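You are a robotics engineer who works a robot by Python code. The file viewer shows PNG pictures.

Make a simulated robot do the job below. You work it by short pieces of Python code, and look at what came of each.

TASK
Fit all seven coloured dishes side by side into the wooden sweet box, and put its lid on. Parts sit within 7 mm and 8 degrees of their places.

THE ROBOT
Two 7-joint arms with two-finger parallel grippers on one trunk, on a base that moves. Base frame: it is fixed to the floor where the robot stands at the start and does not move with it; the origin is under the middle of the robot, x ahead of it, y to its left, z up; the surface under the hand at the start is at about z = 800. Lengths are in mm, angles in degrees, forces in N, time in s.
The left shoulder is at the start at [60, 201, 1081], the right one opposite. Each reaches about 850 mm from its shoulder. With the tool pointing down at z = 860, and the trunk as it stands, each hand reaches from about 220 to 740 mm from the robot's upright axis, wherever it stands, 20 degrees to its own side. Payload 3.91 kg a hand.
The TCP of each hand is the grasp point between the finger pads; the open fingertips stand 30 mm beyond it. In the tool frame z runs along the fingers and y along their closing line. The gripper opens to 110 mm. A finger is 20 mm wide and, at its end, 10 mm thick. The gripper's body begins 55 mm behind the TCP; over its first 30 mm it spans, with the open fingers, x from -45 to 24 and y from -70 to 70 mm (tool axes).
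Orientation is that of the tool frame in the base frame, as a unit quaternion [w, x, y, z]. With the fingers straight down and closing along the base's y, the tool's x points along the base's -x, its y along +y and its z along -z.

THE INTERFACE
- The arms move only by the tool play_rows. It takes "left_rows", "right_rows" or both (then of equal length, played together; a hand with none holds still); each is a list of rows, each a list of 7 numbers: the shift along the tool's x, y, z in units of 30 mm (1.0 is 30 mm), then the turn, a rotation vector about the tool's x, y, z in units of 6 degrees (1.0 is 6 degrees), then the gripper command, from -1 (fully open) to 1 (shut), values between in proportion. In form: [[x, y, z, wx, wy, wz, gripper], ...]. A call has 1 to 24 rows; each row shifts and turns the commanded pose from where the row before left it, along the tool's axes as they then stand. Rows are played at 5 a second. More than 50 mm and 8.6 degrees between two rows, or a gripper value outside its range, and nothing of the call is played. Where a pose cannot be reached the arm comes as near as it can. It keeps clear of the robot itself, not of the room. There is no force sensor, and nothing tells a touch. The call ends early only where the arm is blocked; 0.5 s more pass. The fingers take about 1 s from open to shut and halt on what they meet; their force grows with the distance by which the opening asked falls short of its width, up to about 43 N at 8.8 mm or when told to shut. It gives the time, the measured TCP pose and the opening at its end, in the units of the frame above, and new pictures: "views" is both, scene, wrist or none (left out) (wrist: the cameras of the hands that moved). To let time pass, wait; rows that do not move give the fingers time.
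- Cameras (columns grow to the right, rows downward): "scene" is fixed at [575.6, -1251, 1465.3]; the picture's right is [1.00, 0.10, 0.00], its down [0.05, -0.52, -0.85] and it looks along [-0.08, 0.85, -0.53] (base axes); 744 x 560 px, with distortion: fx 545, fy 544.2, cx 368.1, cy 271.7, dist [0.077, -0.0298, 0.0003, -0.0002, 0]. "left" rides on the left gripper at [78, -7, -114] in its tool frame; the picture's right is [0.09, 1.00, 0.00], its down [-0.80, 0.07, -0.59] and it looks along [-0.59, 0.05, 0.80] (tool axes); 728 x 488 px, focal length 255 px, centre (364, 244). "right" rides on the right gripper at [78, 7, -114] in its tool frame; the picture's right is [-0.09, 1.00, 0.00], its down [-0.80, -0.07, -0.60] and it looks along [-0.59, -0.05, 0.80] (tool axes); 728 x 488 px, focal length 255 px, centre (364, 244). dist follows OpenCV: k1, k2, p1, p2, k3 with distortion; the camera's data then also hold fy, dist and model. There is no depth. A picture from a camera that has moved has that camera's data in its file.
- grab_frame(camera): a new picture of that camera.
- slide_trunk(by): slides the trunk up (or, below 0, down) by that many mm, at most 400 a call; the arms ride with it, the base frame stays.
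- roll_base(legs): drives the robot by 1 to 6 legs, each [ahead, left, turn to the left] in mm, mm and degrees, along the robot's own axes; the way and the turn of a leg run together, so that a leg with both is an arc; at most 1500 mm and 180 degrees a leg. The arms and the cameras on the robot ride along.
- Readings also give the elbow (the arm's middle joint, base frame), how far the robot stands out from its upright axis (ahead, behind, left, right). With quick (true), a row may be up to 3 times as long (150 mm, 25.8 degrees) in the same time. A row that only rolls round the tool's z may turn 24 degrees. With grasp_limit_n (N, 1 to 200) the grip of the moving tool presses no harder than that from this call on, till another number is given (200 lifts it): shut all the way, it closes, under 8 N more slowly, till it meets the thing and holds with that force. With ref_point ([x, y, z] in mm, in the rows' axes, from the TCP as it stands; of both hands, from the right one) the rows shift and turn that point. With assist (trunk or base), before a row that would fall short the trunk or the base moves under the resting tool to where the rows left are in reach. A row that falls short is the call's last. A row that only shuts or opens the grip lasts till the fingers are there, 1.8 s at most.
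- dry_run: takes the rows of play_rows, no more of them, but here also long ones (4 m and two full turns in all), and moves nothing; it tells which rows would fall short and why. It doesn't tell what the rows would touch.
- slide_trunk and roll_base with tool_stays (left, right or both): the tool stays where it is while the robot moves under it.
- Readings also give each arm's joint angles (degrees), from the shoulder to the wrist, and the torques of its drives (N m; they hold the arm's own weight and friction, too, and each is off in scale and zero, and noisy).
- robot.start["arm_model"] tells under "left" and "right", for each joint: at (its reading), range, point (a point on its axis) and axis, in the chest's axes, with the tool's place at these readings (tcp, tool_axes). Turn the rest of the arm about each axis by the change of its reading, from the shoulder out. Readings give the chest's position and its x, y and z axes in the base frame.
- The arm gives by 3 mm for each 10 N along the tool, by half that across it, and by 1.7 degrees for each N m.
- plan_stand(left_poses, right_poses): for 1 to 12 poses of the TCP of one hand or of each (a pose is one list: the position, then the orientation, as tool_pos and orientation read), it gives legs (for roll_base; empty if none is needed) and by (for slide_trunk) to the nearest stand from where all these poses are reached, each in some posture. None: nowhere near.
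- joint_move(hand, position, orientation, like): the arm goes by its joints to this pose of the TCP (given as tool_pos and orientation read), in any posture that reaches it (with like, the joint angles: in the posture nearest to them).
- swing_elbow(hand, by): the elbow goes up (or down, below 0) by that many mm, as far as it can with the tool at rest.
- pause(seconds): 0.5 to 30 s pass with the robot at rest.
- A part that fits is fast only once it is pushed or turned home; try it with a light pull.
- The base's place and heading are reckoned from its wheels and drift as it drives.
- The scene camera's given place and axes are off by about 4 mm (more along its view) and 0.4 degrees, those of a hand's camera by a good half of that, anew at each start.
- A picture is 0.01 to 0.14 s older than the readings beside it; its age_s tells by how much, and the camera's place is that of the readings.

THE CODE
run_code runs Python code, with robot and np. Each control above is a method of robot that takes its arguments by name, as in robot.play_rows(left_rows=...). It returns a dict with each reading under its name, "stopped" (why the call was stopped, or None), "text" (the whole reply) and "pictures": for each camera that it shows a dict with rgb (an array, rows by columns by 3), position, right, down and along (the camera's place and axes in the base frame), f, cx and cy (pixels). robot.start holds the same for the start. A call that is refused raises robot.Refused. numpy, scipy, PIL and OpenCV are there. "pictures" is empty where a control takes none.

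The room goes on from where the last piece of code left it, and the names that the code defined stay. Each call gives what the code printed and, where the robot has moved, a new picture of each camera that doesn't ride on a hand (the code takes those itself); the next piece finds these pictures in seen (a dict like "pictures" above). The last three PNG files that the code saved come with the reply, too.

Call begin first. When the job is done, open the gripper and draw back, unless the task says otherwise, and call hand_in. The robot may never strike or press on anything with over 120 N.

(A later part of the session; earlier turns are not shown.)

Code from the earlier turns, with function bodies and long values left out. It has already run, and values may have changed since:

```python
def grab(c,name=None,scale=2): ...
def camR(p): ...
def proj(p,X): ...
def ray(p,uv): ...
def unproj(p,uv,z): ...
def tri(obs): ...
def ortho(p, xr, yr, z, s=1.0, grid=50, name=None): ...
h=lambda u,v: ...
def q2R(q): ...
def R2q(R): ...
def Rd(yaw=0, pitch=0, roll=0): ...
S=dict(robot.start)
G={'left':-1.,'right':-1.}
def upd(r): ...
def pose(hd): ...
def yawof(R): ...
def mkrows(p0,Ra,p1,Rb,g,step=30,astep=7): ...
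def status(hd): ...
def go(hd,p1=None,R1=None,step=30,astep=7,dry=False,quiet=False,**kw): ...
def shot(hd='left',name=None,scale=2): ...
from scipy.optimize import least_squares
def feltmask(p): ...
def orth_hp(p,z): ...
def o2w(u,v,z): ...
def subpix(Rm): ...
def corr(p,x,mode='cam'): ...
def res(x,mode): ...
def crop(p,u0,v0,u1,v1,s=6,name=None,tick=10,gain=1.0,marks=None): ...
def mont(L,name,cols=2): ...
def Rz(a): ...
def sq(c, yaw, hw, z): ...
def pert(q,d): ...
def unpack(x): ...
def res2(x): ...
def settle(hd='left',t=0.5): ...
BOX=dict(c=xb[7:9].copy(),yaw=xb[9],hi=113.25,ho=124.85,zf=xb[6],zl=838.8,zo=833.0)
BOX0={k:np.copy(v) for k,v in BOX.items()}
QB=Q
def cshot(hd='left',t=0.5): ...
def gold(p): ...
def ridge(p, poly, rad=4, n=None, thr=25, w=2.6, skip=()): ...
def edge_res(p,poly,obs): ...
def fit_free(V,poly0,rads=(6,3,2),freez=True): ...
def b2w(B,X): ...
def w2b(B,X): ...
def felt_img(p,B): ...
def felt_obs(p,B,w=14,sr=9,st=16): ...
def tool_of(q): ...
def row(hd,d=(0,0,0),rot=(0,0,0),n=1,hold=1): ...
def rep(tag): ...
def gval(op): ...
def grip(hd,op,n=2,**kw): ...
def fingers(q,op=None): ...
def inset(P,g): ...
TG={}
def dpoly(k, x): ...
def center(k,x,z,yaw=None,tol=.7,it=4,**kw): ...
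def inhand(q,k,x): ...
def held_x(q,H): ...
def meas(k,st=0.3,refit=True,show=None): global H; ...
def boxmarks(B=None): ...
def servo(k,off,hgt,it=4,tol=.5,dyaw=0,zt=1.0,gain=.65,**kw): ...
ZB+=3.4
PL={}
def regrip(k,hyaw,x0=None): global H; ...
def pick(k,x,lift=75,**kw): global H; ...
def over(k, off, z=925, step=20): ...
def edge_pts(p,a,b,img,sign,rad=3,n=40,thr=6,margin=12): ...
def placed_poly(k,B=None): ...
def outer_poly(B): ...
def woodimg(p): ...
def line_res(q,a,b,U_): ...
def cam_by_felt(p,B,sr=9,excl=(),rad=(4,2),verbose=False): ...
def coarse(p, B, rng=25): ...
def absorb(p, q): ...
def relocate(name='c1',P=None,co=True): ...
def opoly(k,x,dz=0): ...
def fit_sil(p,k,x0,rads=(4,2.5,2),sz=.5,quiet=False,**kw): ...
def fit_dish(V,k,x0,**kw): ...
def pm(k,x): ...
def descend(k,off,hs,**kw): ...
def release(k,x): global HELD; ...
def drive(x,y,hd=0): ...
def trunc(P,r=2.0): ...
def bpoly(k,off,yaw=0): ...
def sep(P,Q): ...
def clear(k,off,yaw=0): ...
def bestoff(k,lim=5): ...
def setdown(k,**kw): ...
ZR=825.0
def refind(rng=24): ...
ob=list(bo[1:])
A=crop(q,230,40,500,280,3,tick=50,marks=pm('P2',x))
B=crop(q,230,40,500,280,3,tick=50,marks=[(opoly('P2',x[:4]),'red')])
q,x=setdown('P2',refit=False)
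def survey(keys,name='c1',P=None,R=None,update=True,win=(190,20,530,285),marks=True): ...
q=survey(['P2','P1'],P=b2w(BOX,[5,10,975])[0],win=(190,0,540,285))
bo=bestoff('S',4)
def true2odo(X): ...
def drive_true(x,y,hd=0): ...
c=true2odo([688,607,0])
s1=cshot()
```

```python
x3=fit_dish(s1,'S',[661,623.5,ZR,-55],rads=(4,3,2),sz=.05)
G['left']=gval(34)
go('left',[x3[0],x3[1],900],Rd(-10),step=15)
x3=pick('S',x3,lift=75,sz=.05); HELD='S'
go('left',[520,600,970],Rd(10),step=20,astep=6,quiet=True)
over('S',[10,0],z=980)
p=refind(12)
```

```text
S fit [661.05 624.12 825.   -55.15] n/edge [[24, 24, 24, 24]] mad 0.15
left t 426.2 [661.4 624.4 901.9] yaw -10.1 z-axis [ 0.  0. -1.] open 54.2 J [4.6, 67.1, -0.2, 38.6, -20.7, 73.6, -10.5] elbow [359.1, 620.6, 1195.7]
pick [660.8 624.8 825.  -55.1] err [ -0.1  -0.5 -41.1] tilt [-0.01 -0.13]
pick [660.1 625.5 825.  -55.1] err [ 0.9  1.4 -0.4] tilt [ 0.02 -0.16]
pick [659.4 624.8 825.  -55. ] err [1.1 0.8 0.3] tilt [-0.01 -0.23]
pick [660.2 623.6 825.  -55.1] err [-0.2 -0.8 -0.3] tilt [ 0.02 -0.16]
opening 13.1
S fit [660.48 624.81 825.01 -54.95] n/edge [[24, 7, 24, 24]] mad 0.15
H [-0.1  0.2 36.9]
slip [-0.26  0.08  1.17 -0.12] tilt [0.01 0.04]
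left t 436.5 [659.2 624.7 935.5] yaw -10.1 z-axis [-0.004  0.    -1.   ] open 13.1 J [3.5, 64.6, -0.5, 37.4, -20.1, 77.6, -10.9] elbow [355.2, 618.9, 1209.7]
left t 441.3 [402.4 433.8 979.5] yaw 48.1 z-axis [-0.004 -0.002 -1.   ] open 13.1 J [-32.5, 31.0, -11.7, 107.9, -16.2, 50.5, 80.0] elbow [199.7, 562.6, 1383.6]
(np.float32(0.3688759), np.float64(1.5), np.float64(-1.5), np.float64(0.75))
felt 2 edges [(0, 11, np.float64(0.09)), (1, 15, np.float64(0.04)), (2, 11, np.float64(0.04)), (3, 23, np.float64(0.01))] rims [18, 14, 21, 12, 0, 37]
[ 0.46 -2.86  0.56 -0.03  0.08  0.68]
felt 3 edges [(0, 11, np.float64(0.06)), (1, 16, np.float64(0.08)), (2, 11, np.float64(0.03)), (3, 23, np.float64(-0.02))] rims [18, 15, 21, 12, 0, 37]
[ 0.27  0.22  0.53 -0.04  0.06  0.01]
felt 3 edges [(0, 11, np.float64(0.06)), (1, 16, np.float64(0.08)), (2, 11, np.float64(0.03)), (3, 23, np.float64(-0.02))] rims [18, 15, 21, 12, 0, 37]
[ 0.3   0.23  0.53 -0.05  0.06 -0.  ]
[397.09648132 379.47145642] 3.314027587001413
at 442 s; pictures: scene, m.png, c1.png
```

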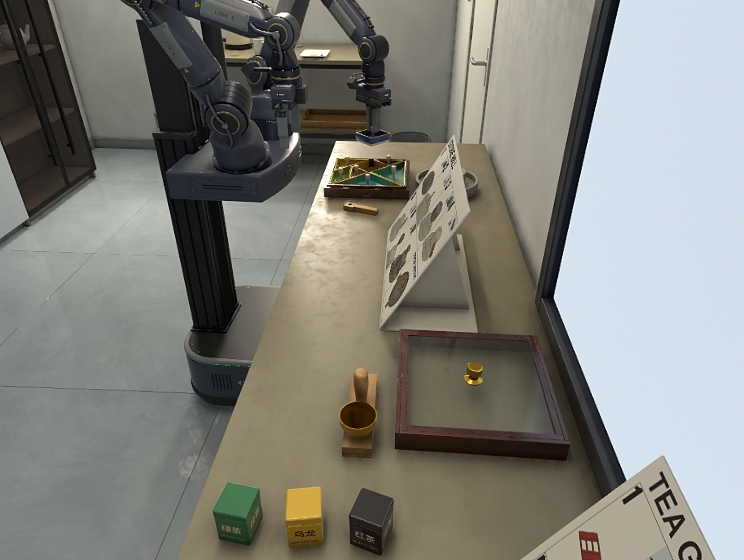

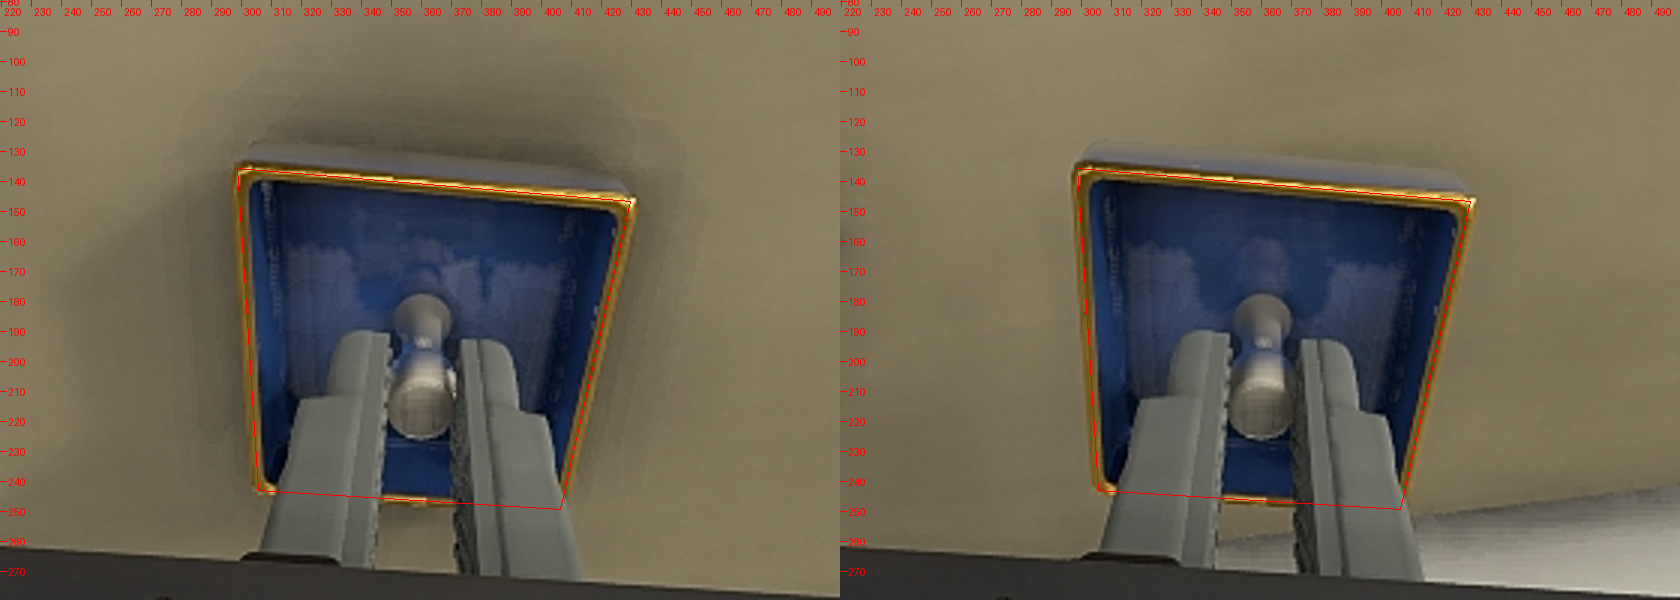

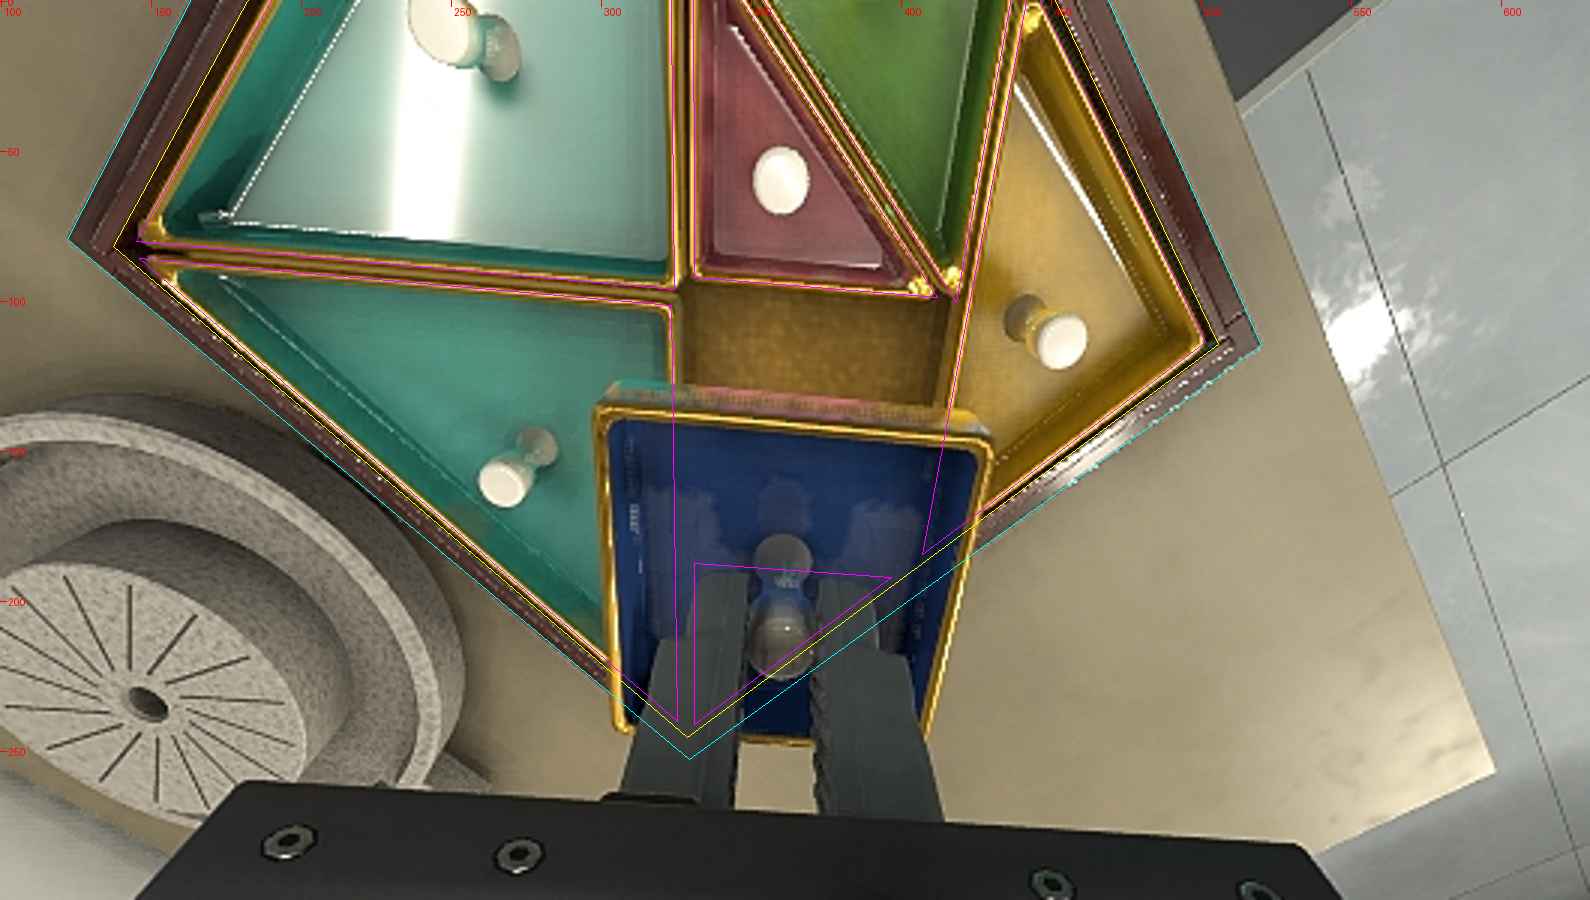

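```python
ob=[-.7,-.8]
over('S',ob,z=930)
q,x=servo('S',ob,32,it=3,refit=False,tol=.6)
A=crop(q,230,40,500,280,3,tick=50,marks=pm('S',x))
q,x,ok=descend('S',ob,[29,26,23,19,11,3],refit=False)
B=crop(q,230,40,500,280,3,tick=50,marks=[(opoly('S',x[:4]),'red')]); mont([A,B],'m')
```

```text
left t 442.8 [393.  435.1 928.4] yaw 48.2 z-axis [ 0.004  0.002 -1.   ] open 13.1 J [-31.4, 36.2, -12.9, 112.4, -17.6, 40.4, 81.4] elbow [222.5, 544.4, 1370.5]
S nfelt 0 dcam [-0.5  0.9  1.2 -0.1 -0.  -0. ] | dish-target [-0.44  0.21]  above floor 55.6  yaw -0.12 tilt [ 0.14 -0.37] | slip [0. 0. 0. 0.]
S nfelt 0 dcam [ 0.5  1.5 -0.  -0.1 -0.1 -0. ] | dish-target [0.49 0.59]  above floor 31.7  yaw 0.35 tilt [ 0.2  -0.27] | slip [0. 0. 0. 0.]
S nfelt 0 dcam [-0.1  1.3  0.2 -0.1 -0.1 -0.1] | dish-target [-0.55 -0.13]  above floor 32.8  yaw -0.16 tilt [ 0.22 -0.2 ] | slip [0. 0. 0. 0.]
S nfelt 0 dcam [ 0.2  0.7 -0.1 -0.1 -0.1 -0.1] | dish-target [-0.6  -0.78]  above floor 31.8  yaw -0.14 tilt [ 0.2  -0.21] | slip [0. 0. 0. 0.]
S nfelt 0 dcam [ 0.2  0.8 -0.1 -0.2 -0.1 -0.1] | dish-target [-0.6  -0.74]  above floor 31.9  yaw -0.15 tilt [ 0.21 -0.22] | slip [0. 0. 0. 0.]
S nfelt 0 dcam [ 0.8  0.6  0.2 -0.1 -0.   0. ] | dish-target [-0.75 -0.31]  above floor 28.5  yaw -0.16 tilt [ 0.27 -0.22] | slip [0. 0. 0. 0.]
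S nfelt 0 dcam [-0.3  1.5  0.2 -0.1 -0.  -0. ] | dish-target [-0.81 -1.16]  above floor 26.2  yaw -0.17 tilt [ 0.25 -0.18] | slip [0. 0. 0. 0.]
S nfelt 0 dcam [-0.1  0.4  0.3 -0.1 -0.1 -0.1] | dish-target [-1.04 -1.65]  above floor 23.6  yaw -0.18 tilt [ 0.26 -0.17] | slip [0. 0. 0. 0.]
S nfelt 0 dcam [-0.3  0.6  0.9 -0.1 -0.  -0. ] | dish-target [-0.42 -0.82]  above floor 18.7  yaw -0.17 tilt [ 0.23 -0.18] | slip [0. 0. 0. 0.]
S nfelt 0 dcam [-0.5  1.1  0.5 -0.1  0.   0. ] | dish-target [-1.68  0.38]  above floor 10.9  yaw -0.11 tilt [ 0.18 -0.16] | slip [0. 0. 0. 0.]
S nfelt 0 dcam [-0.3  1.3  0.6 -0.1 -0.1  0. ] | dish-target [-1.08 -0.87]  above floor 4.2  yaw -0.09 tilt [ 0.23 -0.22] | slip [0. 0. 0. 0.]
at 456 s; pictures: scene, m.png
```

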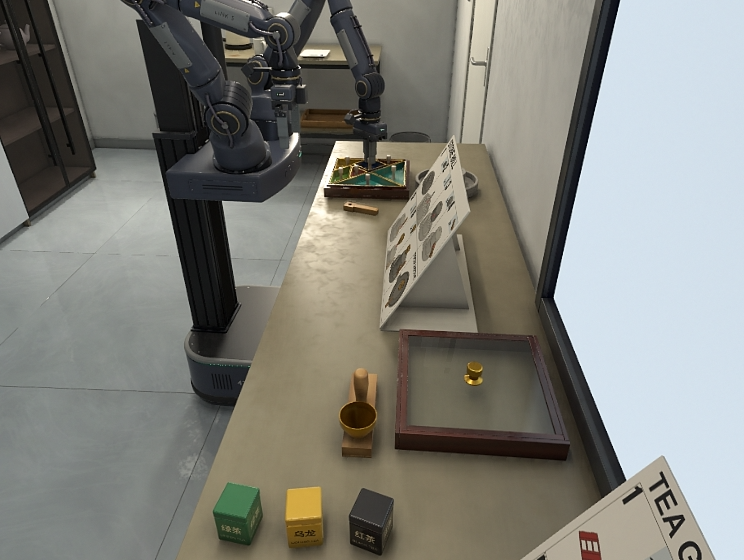

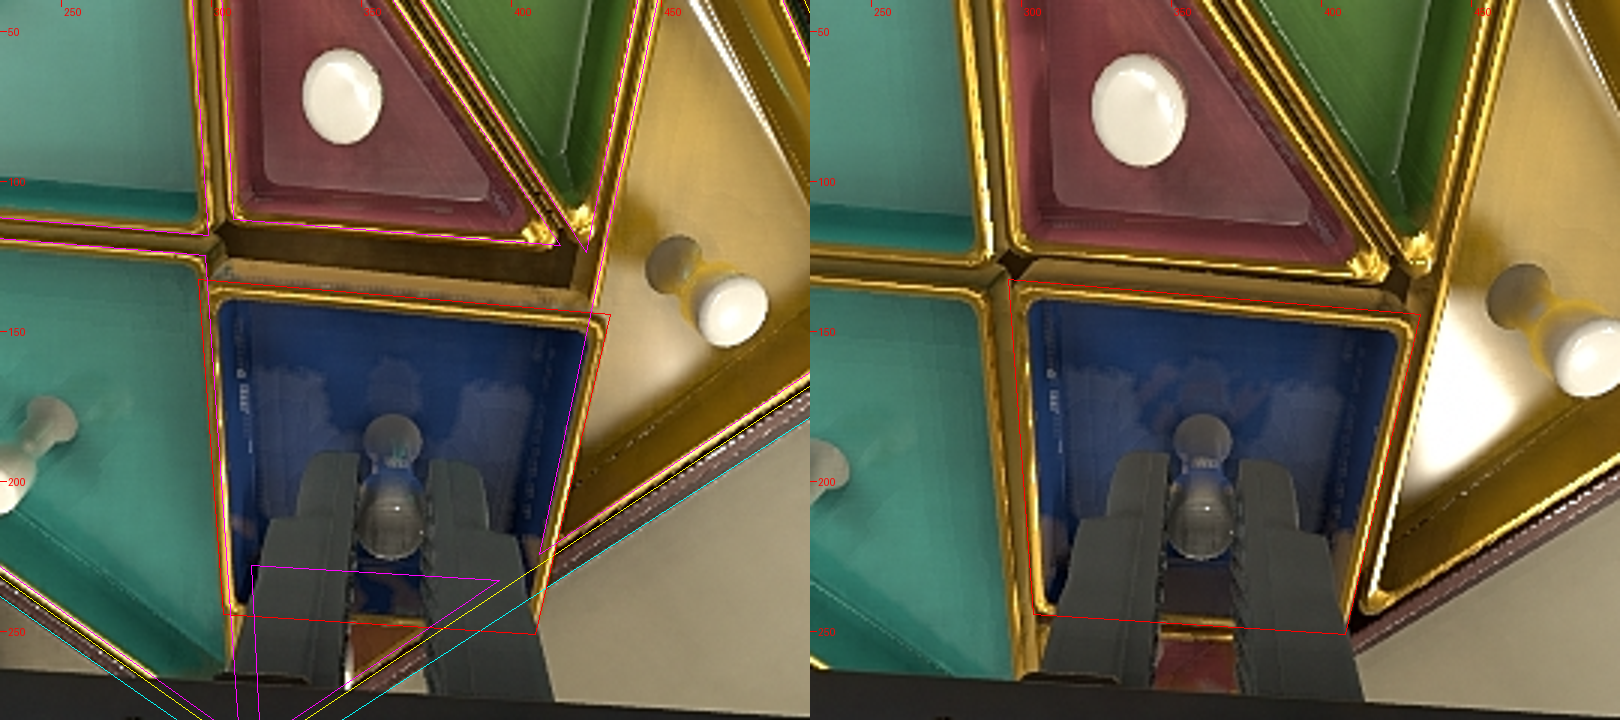

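```python
q,x=servo('S',[0,-.3],1.3,it=2,tol=.6,refit=False)
q,x=setdown('S',refit=False)
release('S',x); G['left']=-1
q=survey(list(PL),P=b2w(BOX,[-5,0,985])[0],win=(190,0,540,285),marks=False)
im=ortho(q,(BOX['c'][0]-140,BOX['c'][0]+140),(BOX['c'][1]-140,BOX['c'][1]+140),ZB,3.5,name='c2',grid=0)
```

```text
S nfelt 0 dcam [-0.3  1.4  0.7 -0.1 -0.1  0. ] | dish-target [-1.07 -0.88]  above floor 4.3  yaw -0.09 tilt [ 0.21 -0.22] | slip [0. 0. 0. 0.]
S nfelt 0 dcam [ 0.4  1.6  0.1  0.  -0.2  0. ] | dish-target [-0.27 -0.52]  above floor 1.4  yaw -0.07 tilt [ 0.31 -0.32] | slip [0. 0. 0. 0.]
S nfelt 0 dcam [ 0.5  1.6  0.1  0.  -0.2  0. ] | dish-target [-0.27 -0.51]  above floor 1.4  yaw -0.06 tilt [ 0.29 -0.31] | slip [0. 0. 0. 0.]
S nfelt 0 dcam [-0.4  0.4  0.8  0.  -0.2  0.1] | dish-target [-0.42 -0.25]  above floor 0.3  yaw -0.04 tilt [ 0.21 -0.37] | slip [0. 0. 0. 0.]
opening 30.1
felt 0 edges [(0, 24, np.float64(0.06)), (1, 29, np.float64(0.0)), (2, 28, np.float64(0.02))] rims [25, 42, 25, 24, 33, 41, 44]
[ 0.01  0.49 -0.96  0.   -0.01 -0.05]
A off [ 1.48 -0.13] yaw -0.08
G off [-0.22  2.89] yaw 0.06
Y off [-0.58  0.62] yaw 0.26
B off [1.65 0.24] yaw 0.02
P1 off [0.89 1.02] yaw -0.06
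P2 off [-1.59 -2.32] yaw 0.02
S off [-0.56 -0.17] yaw 0.03
at 466 s; pictures: scene, c1.png, c2.png
```

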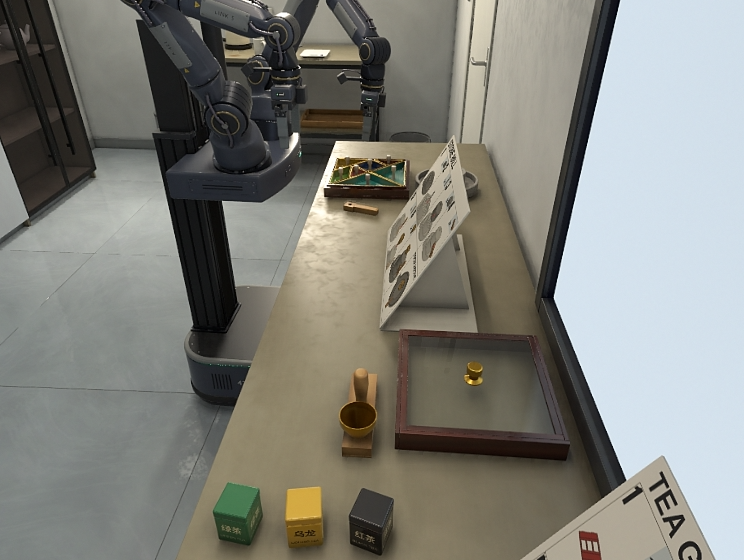

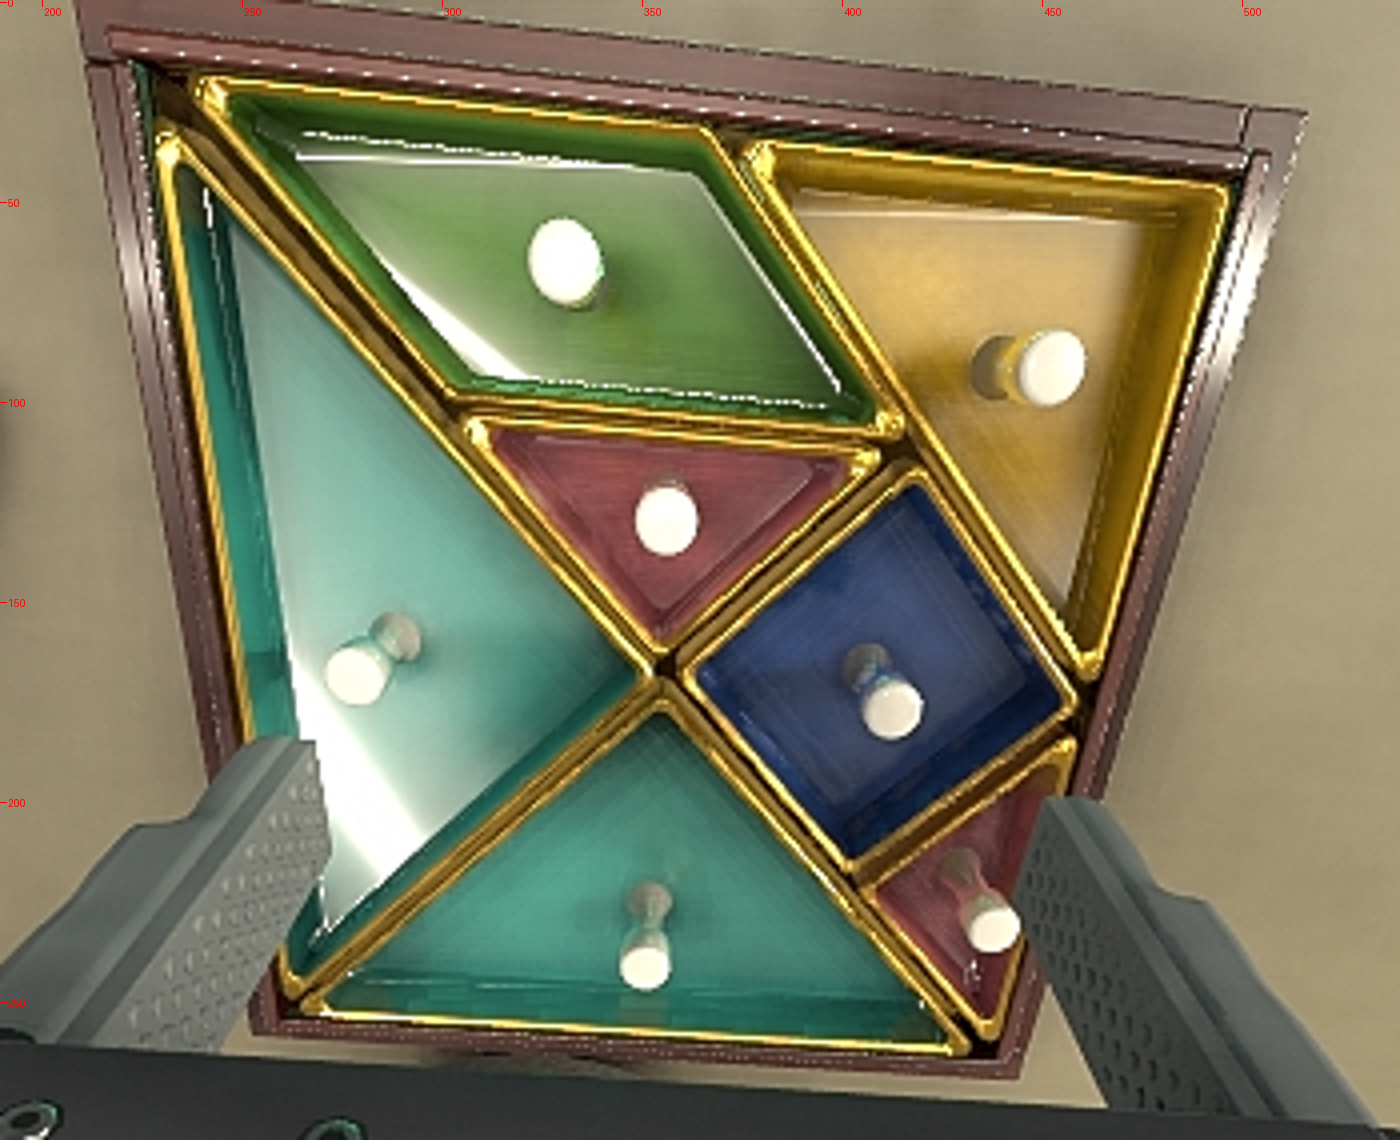

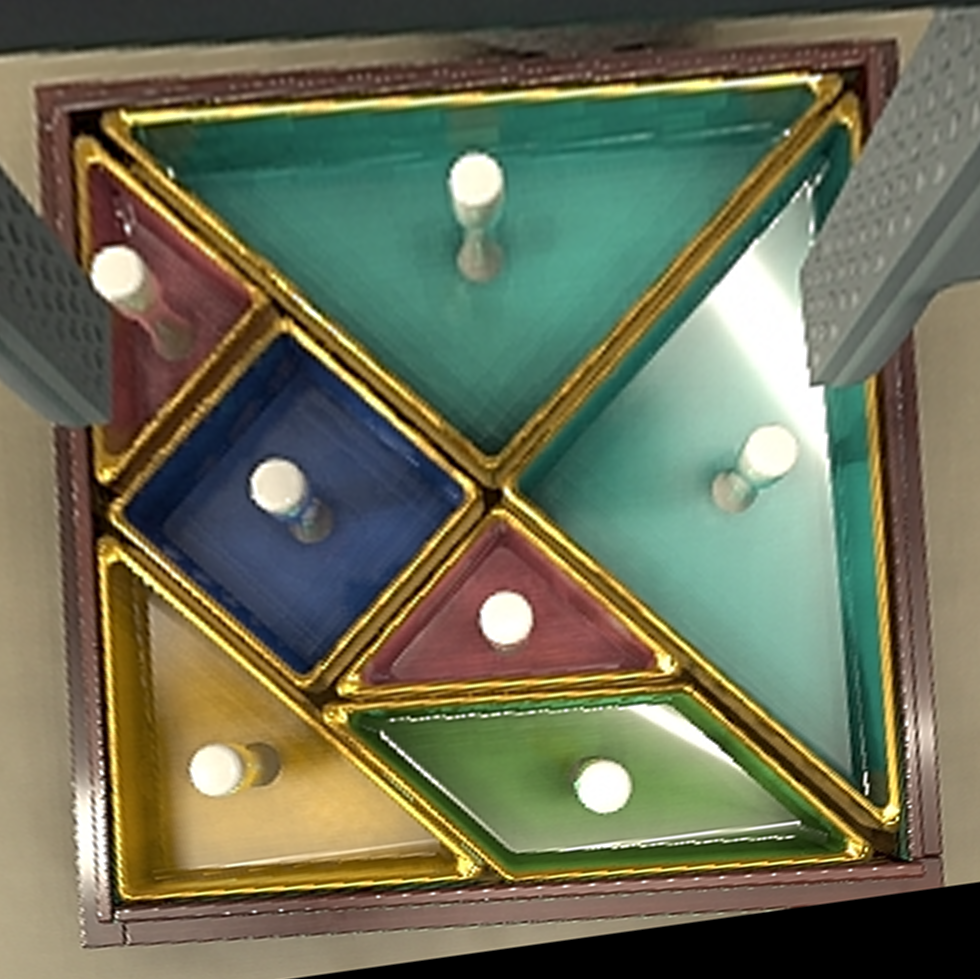

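```python
QFULL=q
bx,by,_=S['robot x, y, heading']
go('left',[bx+370,by+190,1060],Rd(0),quiet=True)
drive_true(0,-200)
drive_true(8,-745)
c=true2odo([684,-548,0]); print(c)
bx,by,_=S['robot x, y, heading']
go('left',[c[0]-170,c[1]-10,1060],Rd(0,-5)); l1=cshot()
go('left',[c[0]-80,c[1]-10,1010],Rd(0,5)); l2=cshot()
crop(l1,0,0,728,330,2,'c1',tick=50); crop(l2,0,0,728,330,2,'c2',tick=50)
```

```text
[-1.8, -209.0, 2.0] [0.8, -209.7, 1080.1] [367.1, -16.4, 1057.5] [260.9, -529.7, 1077.1]
[17.8, -751.9, 1.4] [17.9, -752.2, 1079.3] [387.4, -561.8, 1057.0] [275.8, -1075.1, 1077.5]
[ 689.16528918 -528.16449155    0.        ]
left t 475.3 [ 518.1 -541.7 1059.6] yaw -0.1 z-axis [ 0.084  0.002 -0.996] open 110.0 J [-11.1, 26.1, -3.3, 88.5, -21.2, 64.8, 14.8] elbow [215.8, -466.2, 1372.9]
left t 477.2 [ 608.6 -534.3 1009.7] yaw -0.1 z-axis [-0.084  0.    -0.996] open 110.0 J [-6.2, 49.3, -3.2, 58.0, -17.6, 79.7, 7.5] elbow [324.8, -495.7, 1296.2]
at 478 s; pictures: scene, c1.png, c2.png
```

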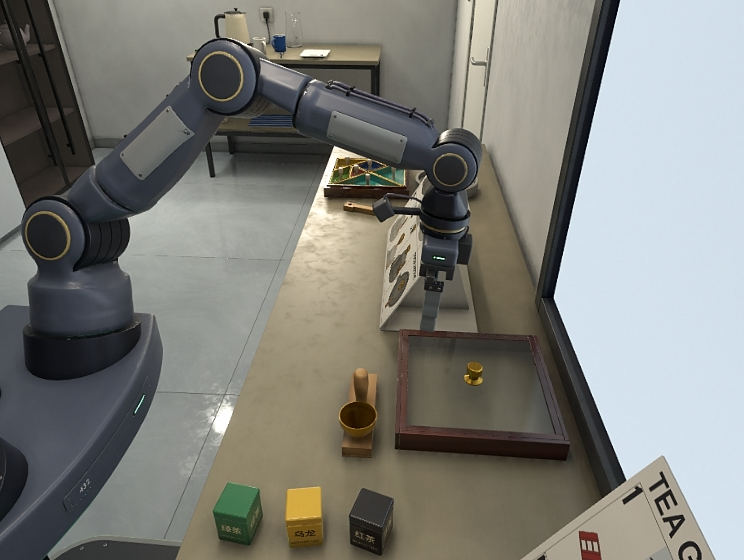

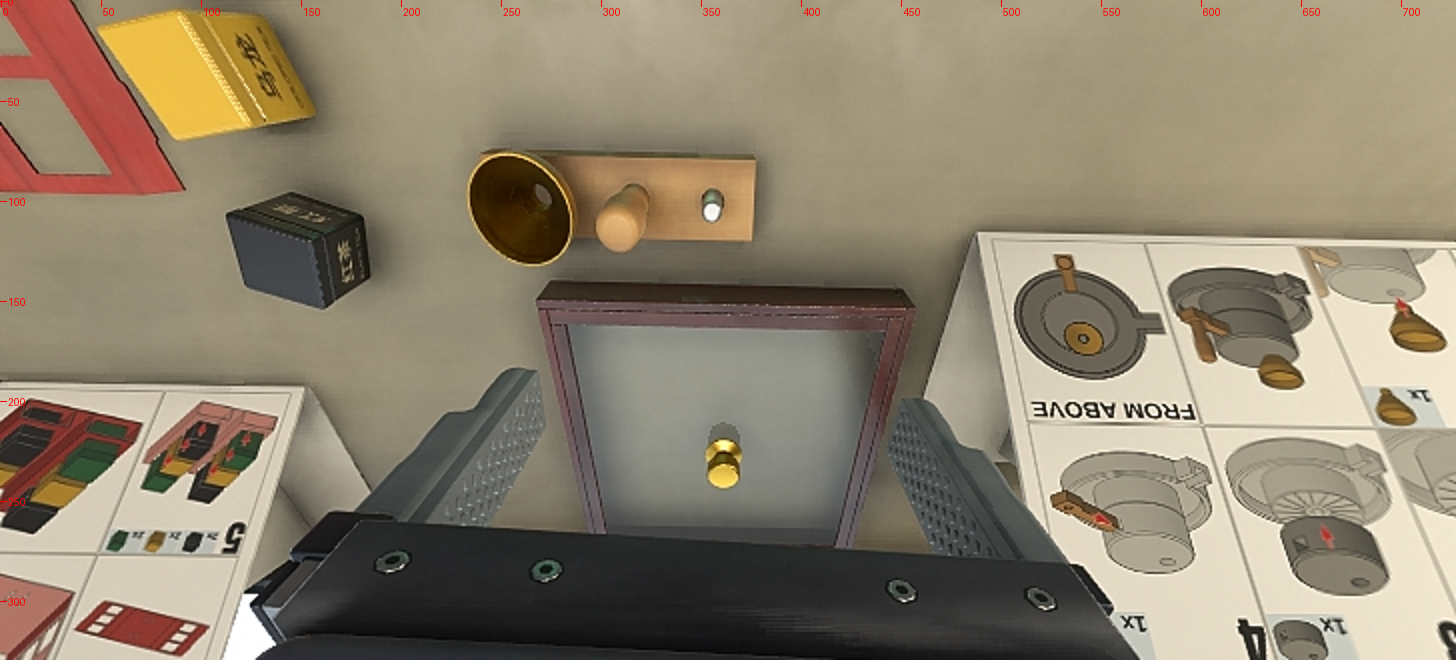

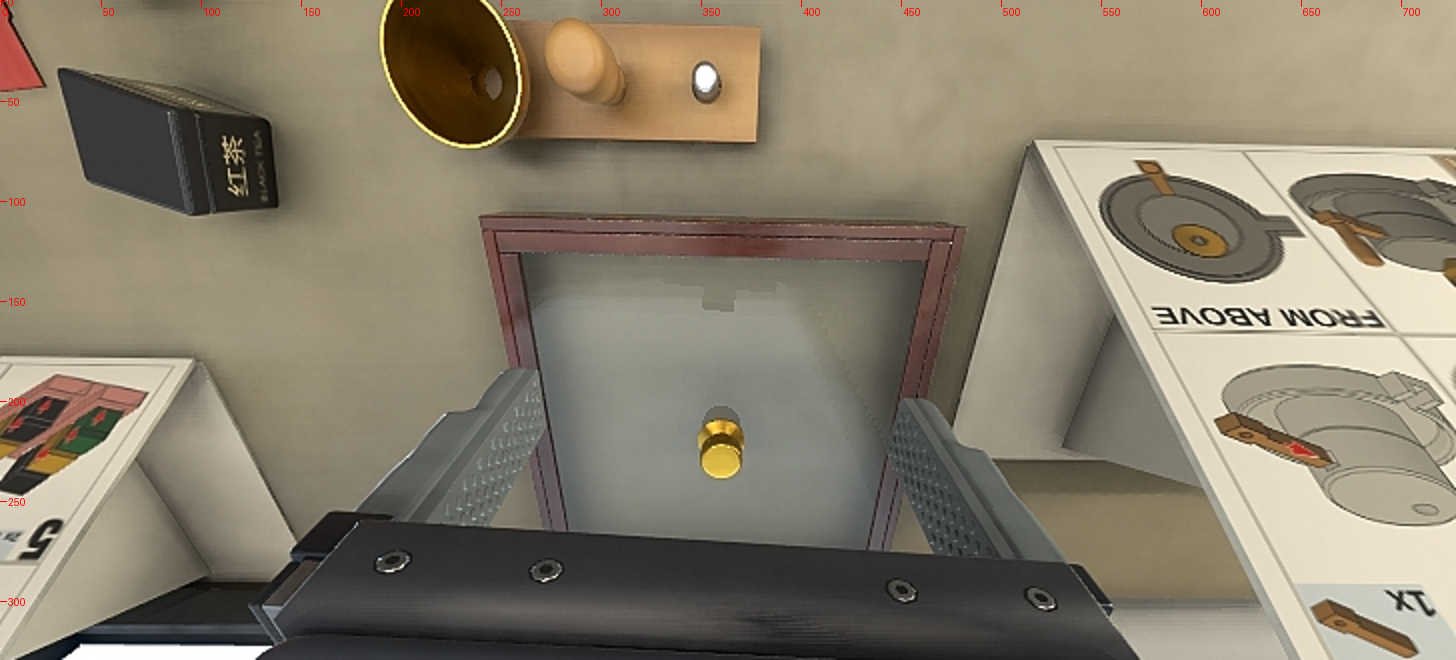

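```python
go('left',[610,-700,1010],Rd(0,-5)); l3=cshot()
go('left',[630,-640,950],Rd(45,0)); l4=cshot()
go('left',[620,-560,1000],Rd(0,0),quiet=True)
crop(l3,330,40,690,290,4,'c1'); crop(l4,150,0,728,290,3,'c2',tick=20); crop(l2,220,90,500,280,5,'c3')
```

```text
left t 479.4 [ 611.7 -701.6 1011.1] yaw 0.2 z-axis [ 0.09   0.004 -0.996] open 110.0 J [-22.9, 53.0, -3.2, 61.8, -19.3, 68.6, 26.5] elbow [321.2, -573.2, 1305.8]
left t 481.7 [ 630.4 -639.8  951.6] yaw 44.9 z-axis [-0.001 -0.003 -1.   ] open 110.0 J [-18.2, 58.8, -12.2, 58.4, -9.9, 67.7, 59.1] elbow [349.0, -569.0, 1273.9]
at 484 s; pictures: scene, c1.png, c2.png, c3.png
```

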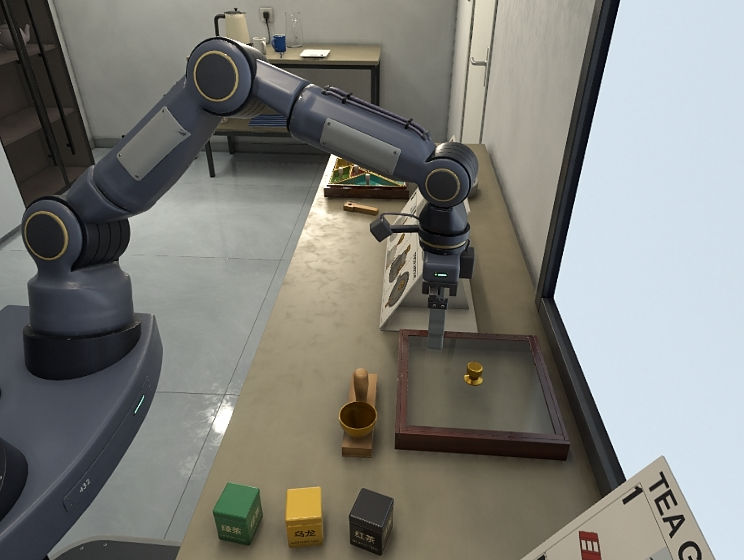

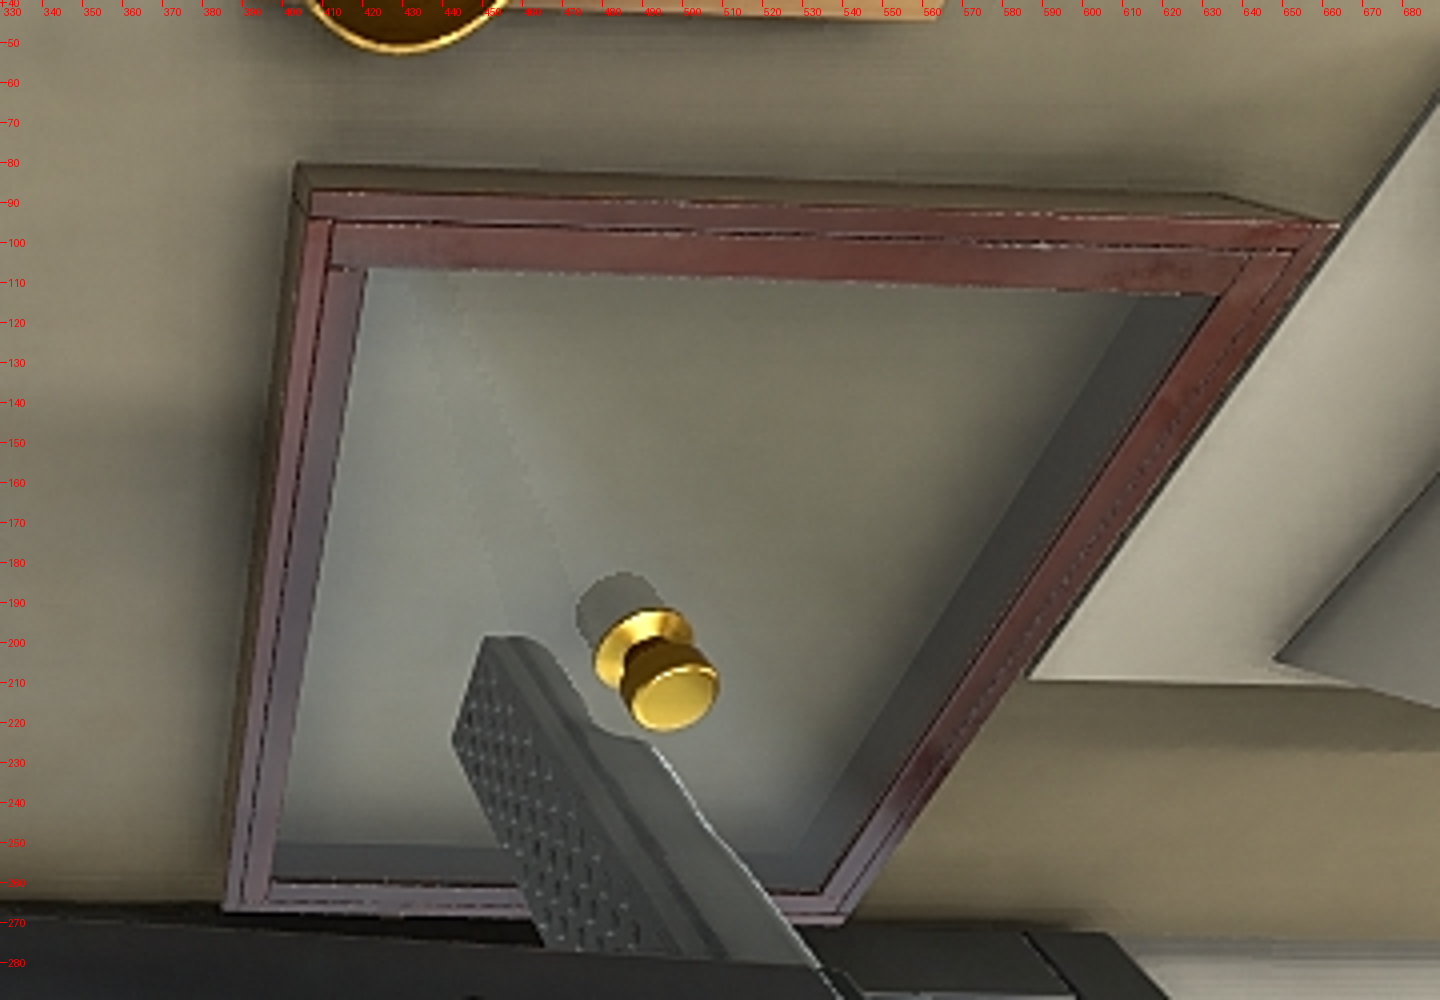

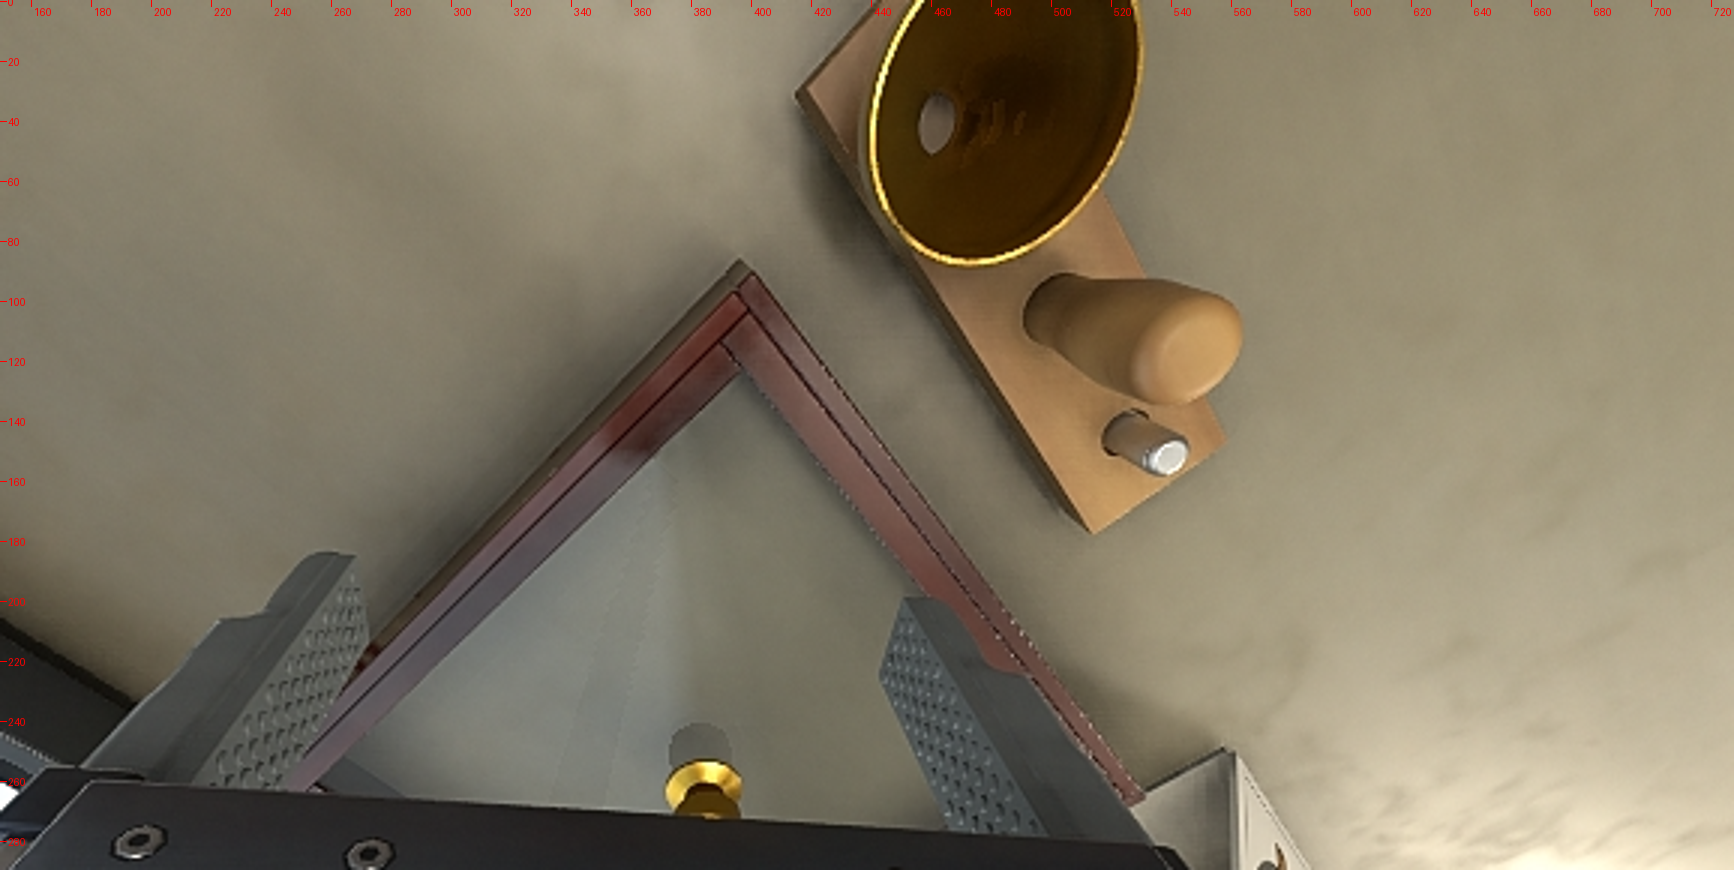

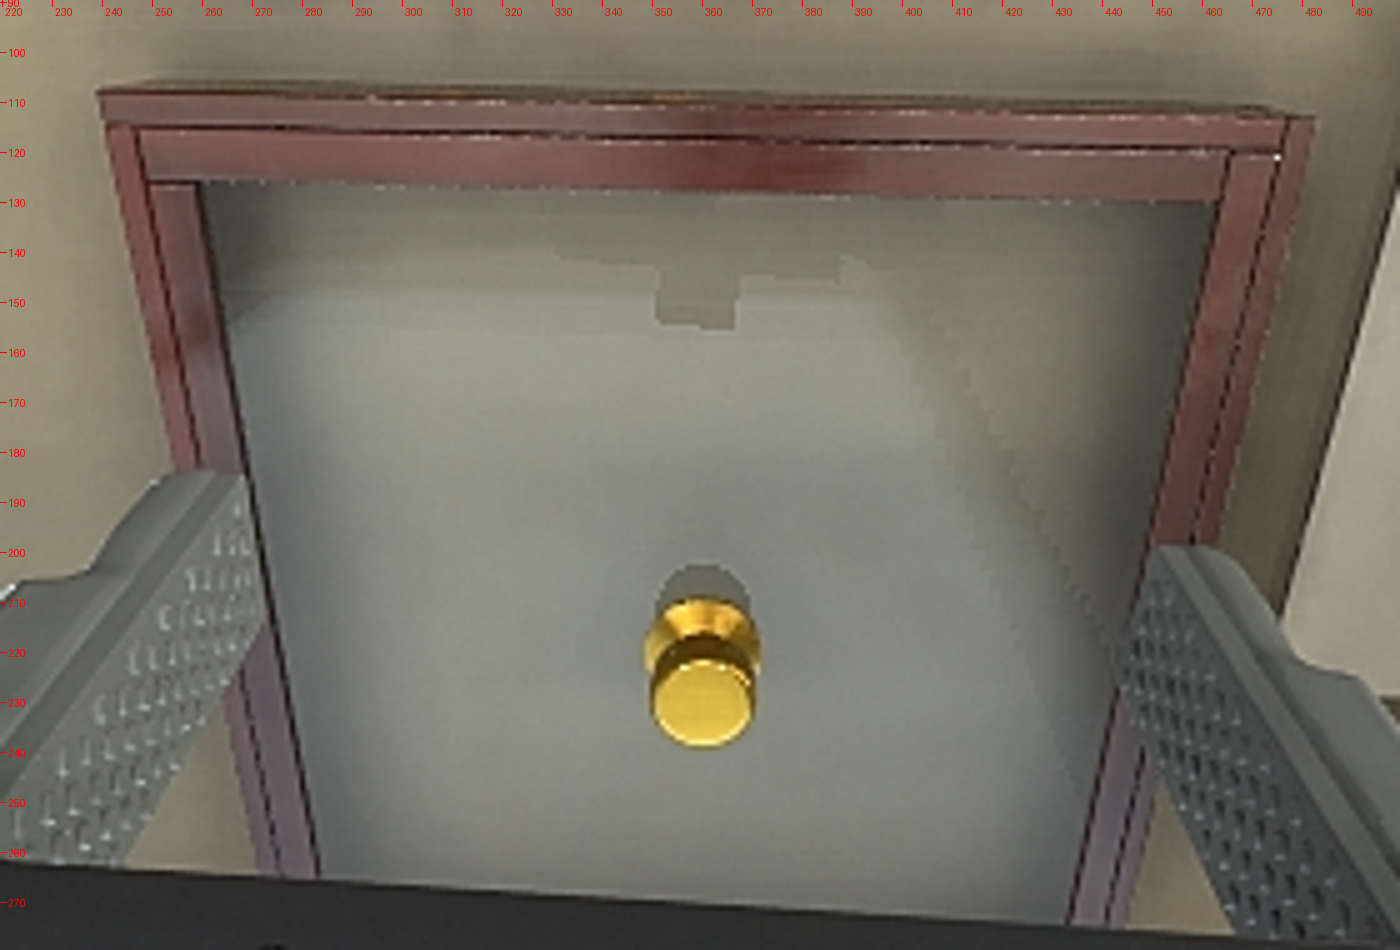

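```python
LP=[(l3,0,2,(407.5,87)),(l3,0,1,(664,95.75)),(l3,0,3,(385.25,267)),(l3,0,0,(540.25,270)),(l3,1,2,(403.75,80)),(l3,1,1,(635,88)),
    (l2,0,2,(239.1,107.9)),(l2,0,1,(482.3,113.3)),(l4,0,2,(400.2,90.5)),(l4,0,1,(531.2,265.2)),(l1,0,2,(268,151)),(l1,0,1,(457,153.5)),(l1,1,2,(274,140)),(l1,1,1,(451.5,144))]
f=lambda x:np.ravel([proj(p,sq(x[:2],x[2],x[3],x[4+l])[c])[0]-uv for p,l,c,uv in LP])
s=least_squares(f,[690,-530,3,125,830,800]); LID=s.x; print(LID.round(2),s.fun.round(1))
print('knob',tri([(l3,(498,214.25)),(l2,(359.9,230.1)),(l1,(361,237))]))
print('pestle',tri([(l4,(545,114)),(l1,(309,114)),(l2,(288,26))]))
print('stand corner',unproj(l2,[(515,71),(476,229)],803).round(0))
print('knob dia',np.linalg.norm(np.diff(unproj(l2,[(349.3,229),(370.5,230)],858),axis=0)))
Bl={'c':LID[:2],'yaw':LID[2]}
print('groove, inner',w2b(Bl,unproj(l2,[(246.8,114.7),(475,120.3),(259.3,125.8),(462.3,129.8)],LID[4])).round(1))
# box lip outer edge from earlier views
print(w2b(BOX0,unproj(QB[10],[(304.3,39.3),(309.3,39.2),(310,60)],838.8)).round(1))
mont([crop(QB[9],160,85,220,125,12,gain=1.5,marks=[(sq(BOX0['c'],BOX0['yaw'],117,838.8),'lime'),(sq(BOX0['c'],BOX0['yaw'],117,833),'cyan')]),crop(QB[10],270,20,330,60,12,gain=1.5,marks=[(sq(BOX0['c'],BOX0['yaw'],117,838.8),'lime'),(sq(BOX0['c'],BOX0['yaw'],117,833),'cyan')])],'m')
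```

```text
[ 688.78 -528.61    3.44  125.35  834.68  799.44] [ 0.1  0.2 -0.4 -0.6  0.7 -0.1 -0.5  0.1 -0.3  0.6 -0.  -0.2 -0.2  0.5  0.   0.2  0.4 -0.8  0.7  0.  -0.1 -0.9  0.9  0.7  1.   0.5 -0.4  0.5]
knob (array([ 688.82688858, -529.28794761,  860.44335923]), [array([-0.1, -0.7]), array([-0.2, -0.1]), array([0.3, 0.6])])
pestle (array([ 509.19673167, -596.0663185 ,  882.46072759]), [array([0.4, 0.6]), array([ 0.1, -0.8]), array([-0.6,  1.2])])
stand corner [[ 515. -375.  803.]
 [ 706. -358.  803.]]
knob dia 25.705326894809502
groove, inner [[-119.7 -118.6  834.7]
 [-118.9  119.3  834.7]
 [-109.5 -107.8  834.7]
 [-109.5  107.9  834.7]]
[[-116.2  113.4  838.8]
 [-116.4  117.   838.8]
 [-104.3  116.   838.8]]
at 484 s; pictures: m.png
```

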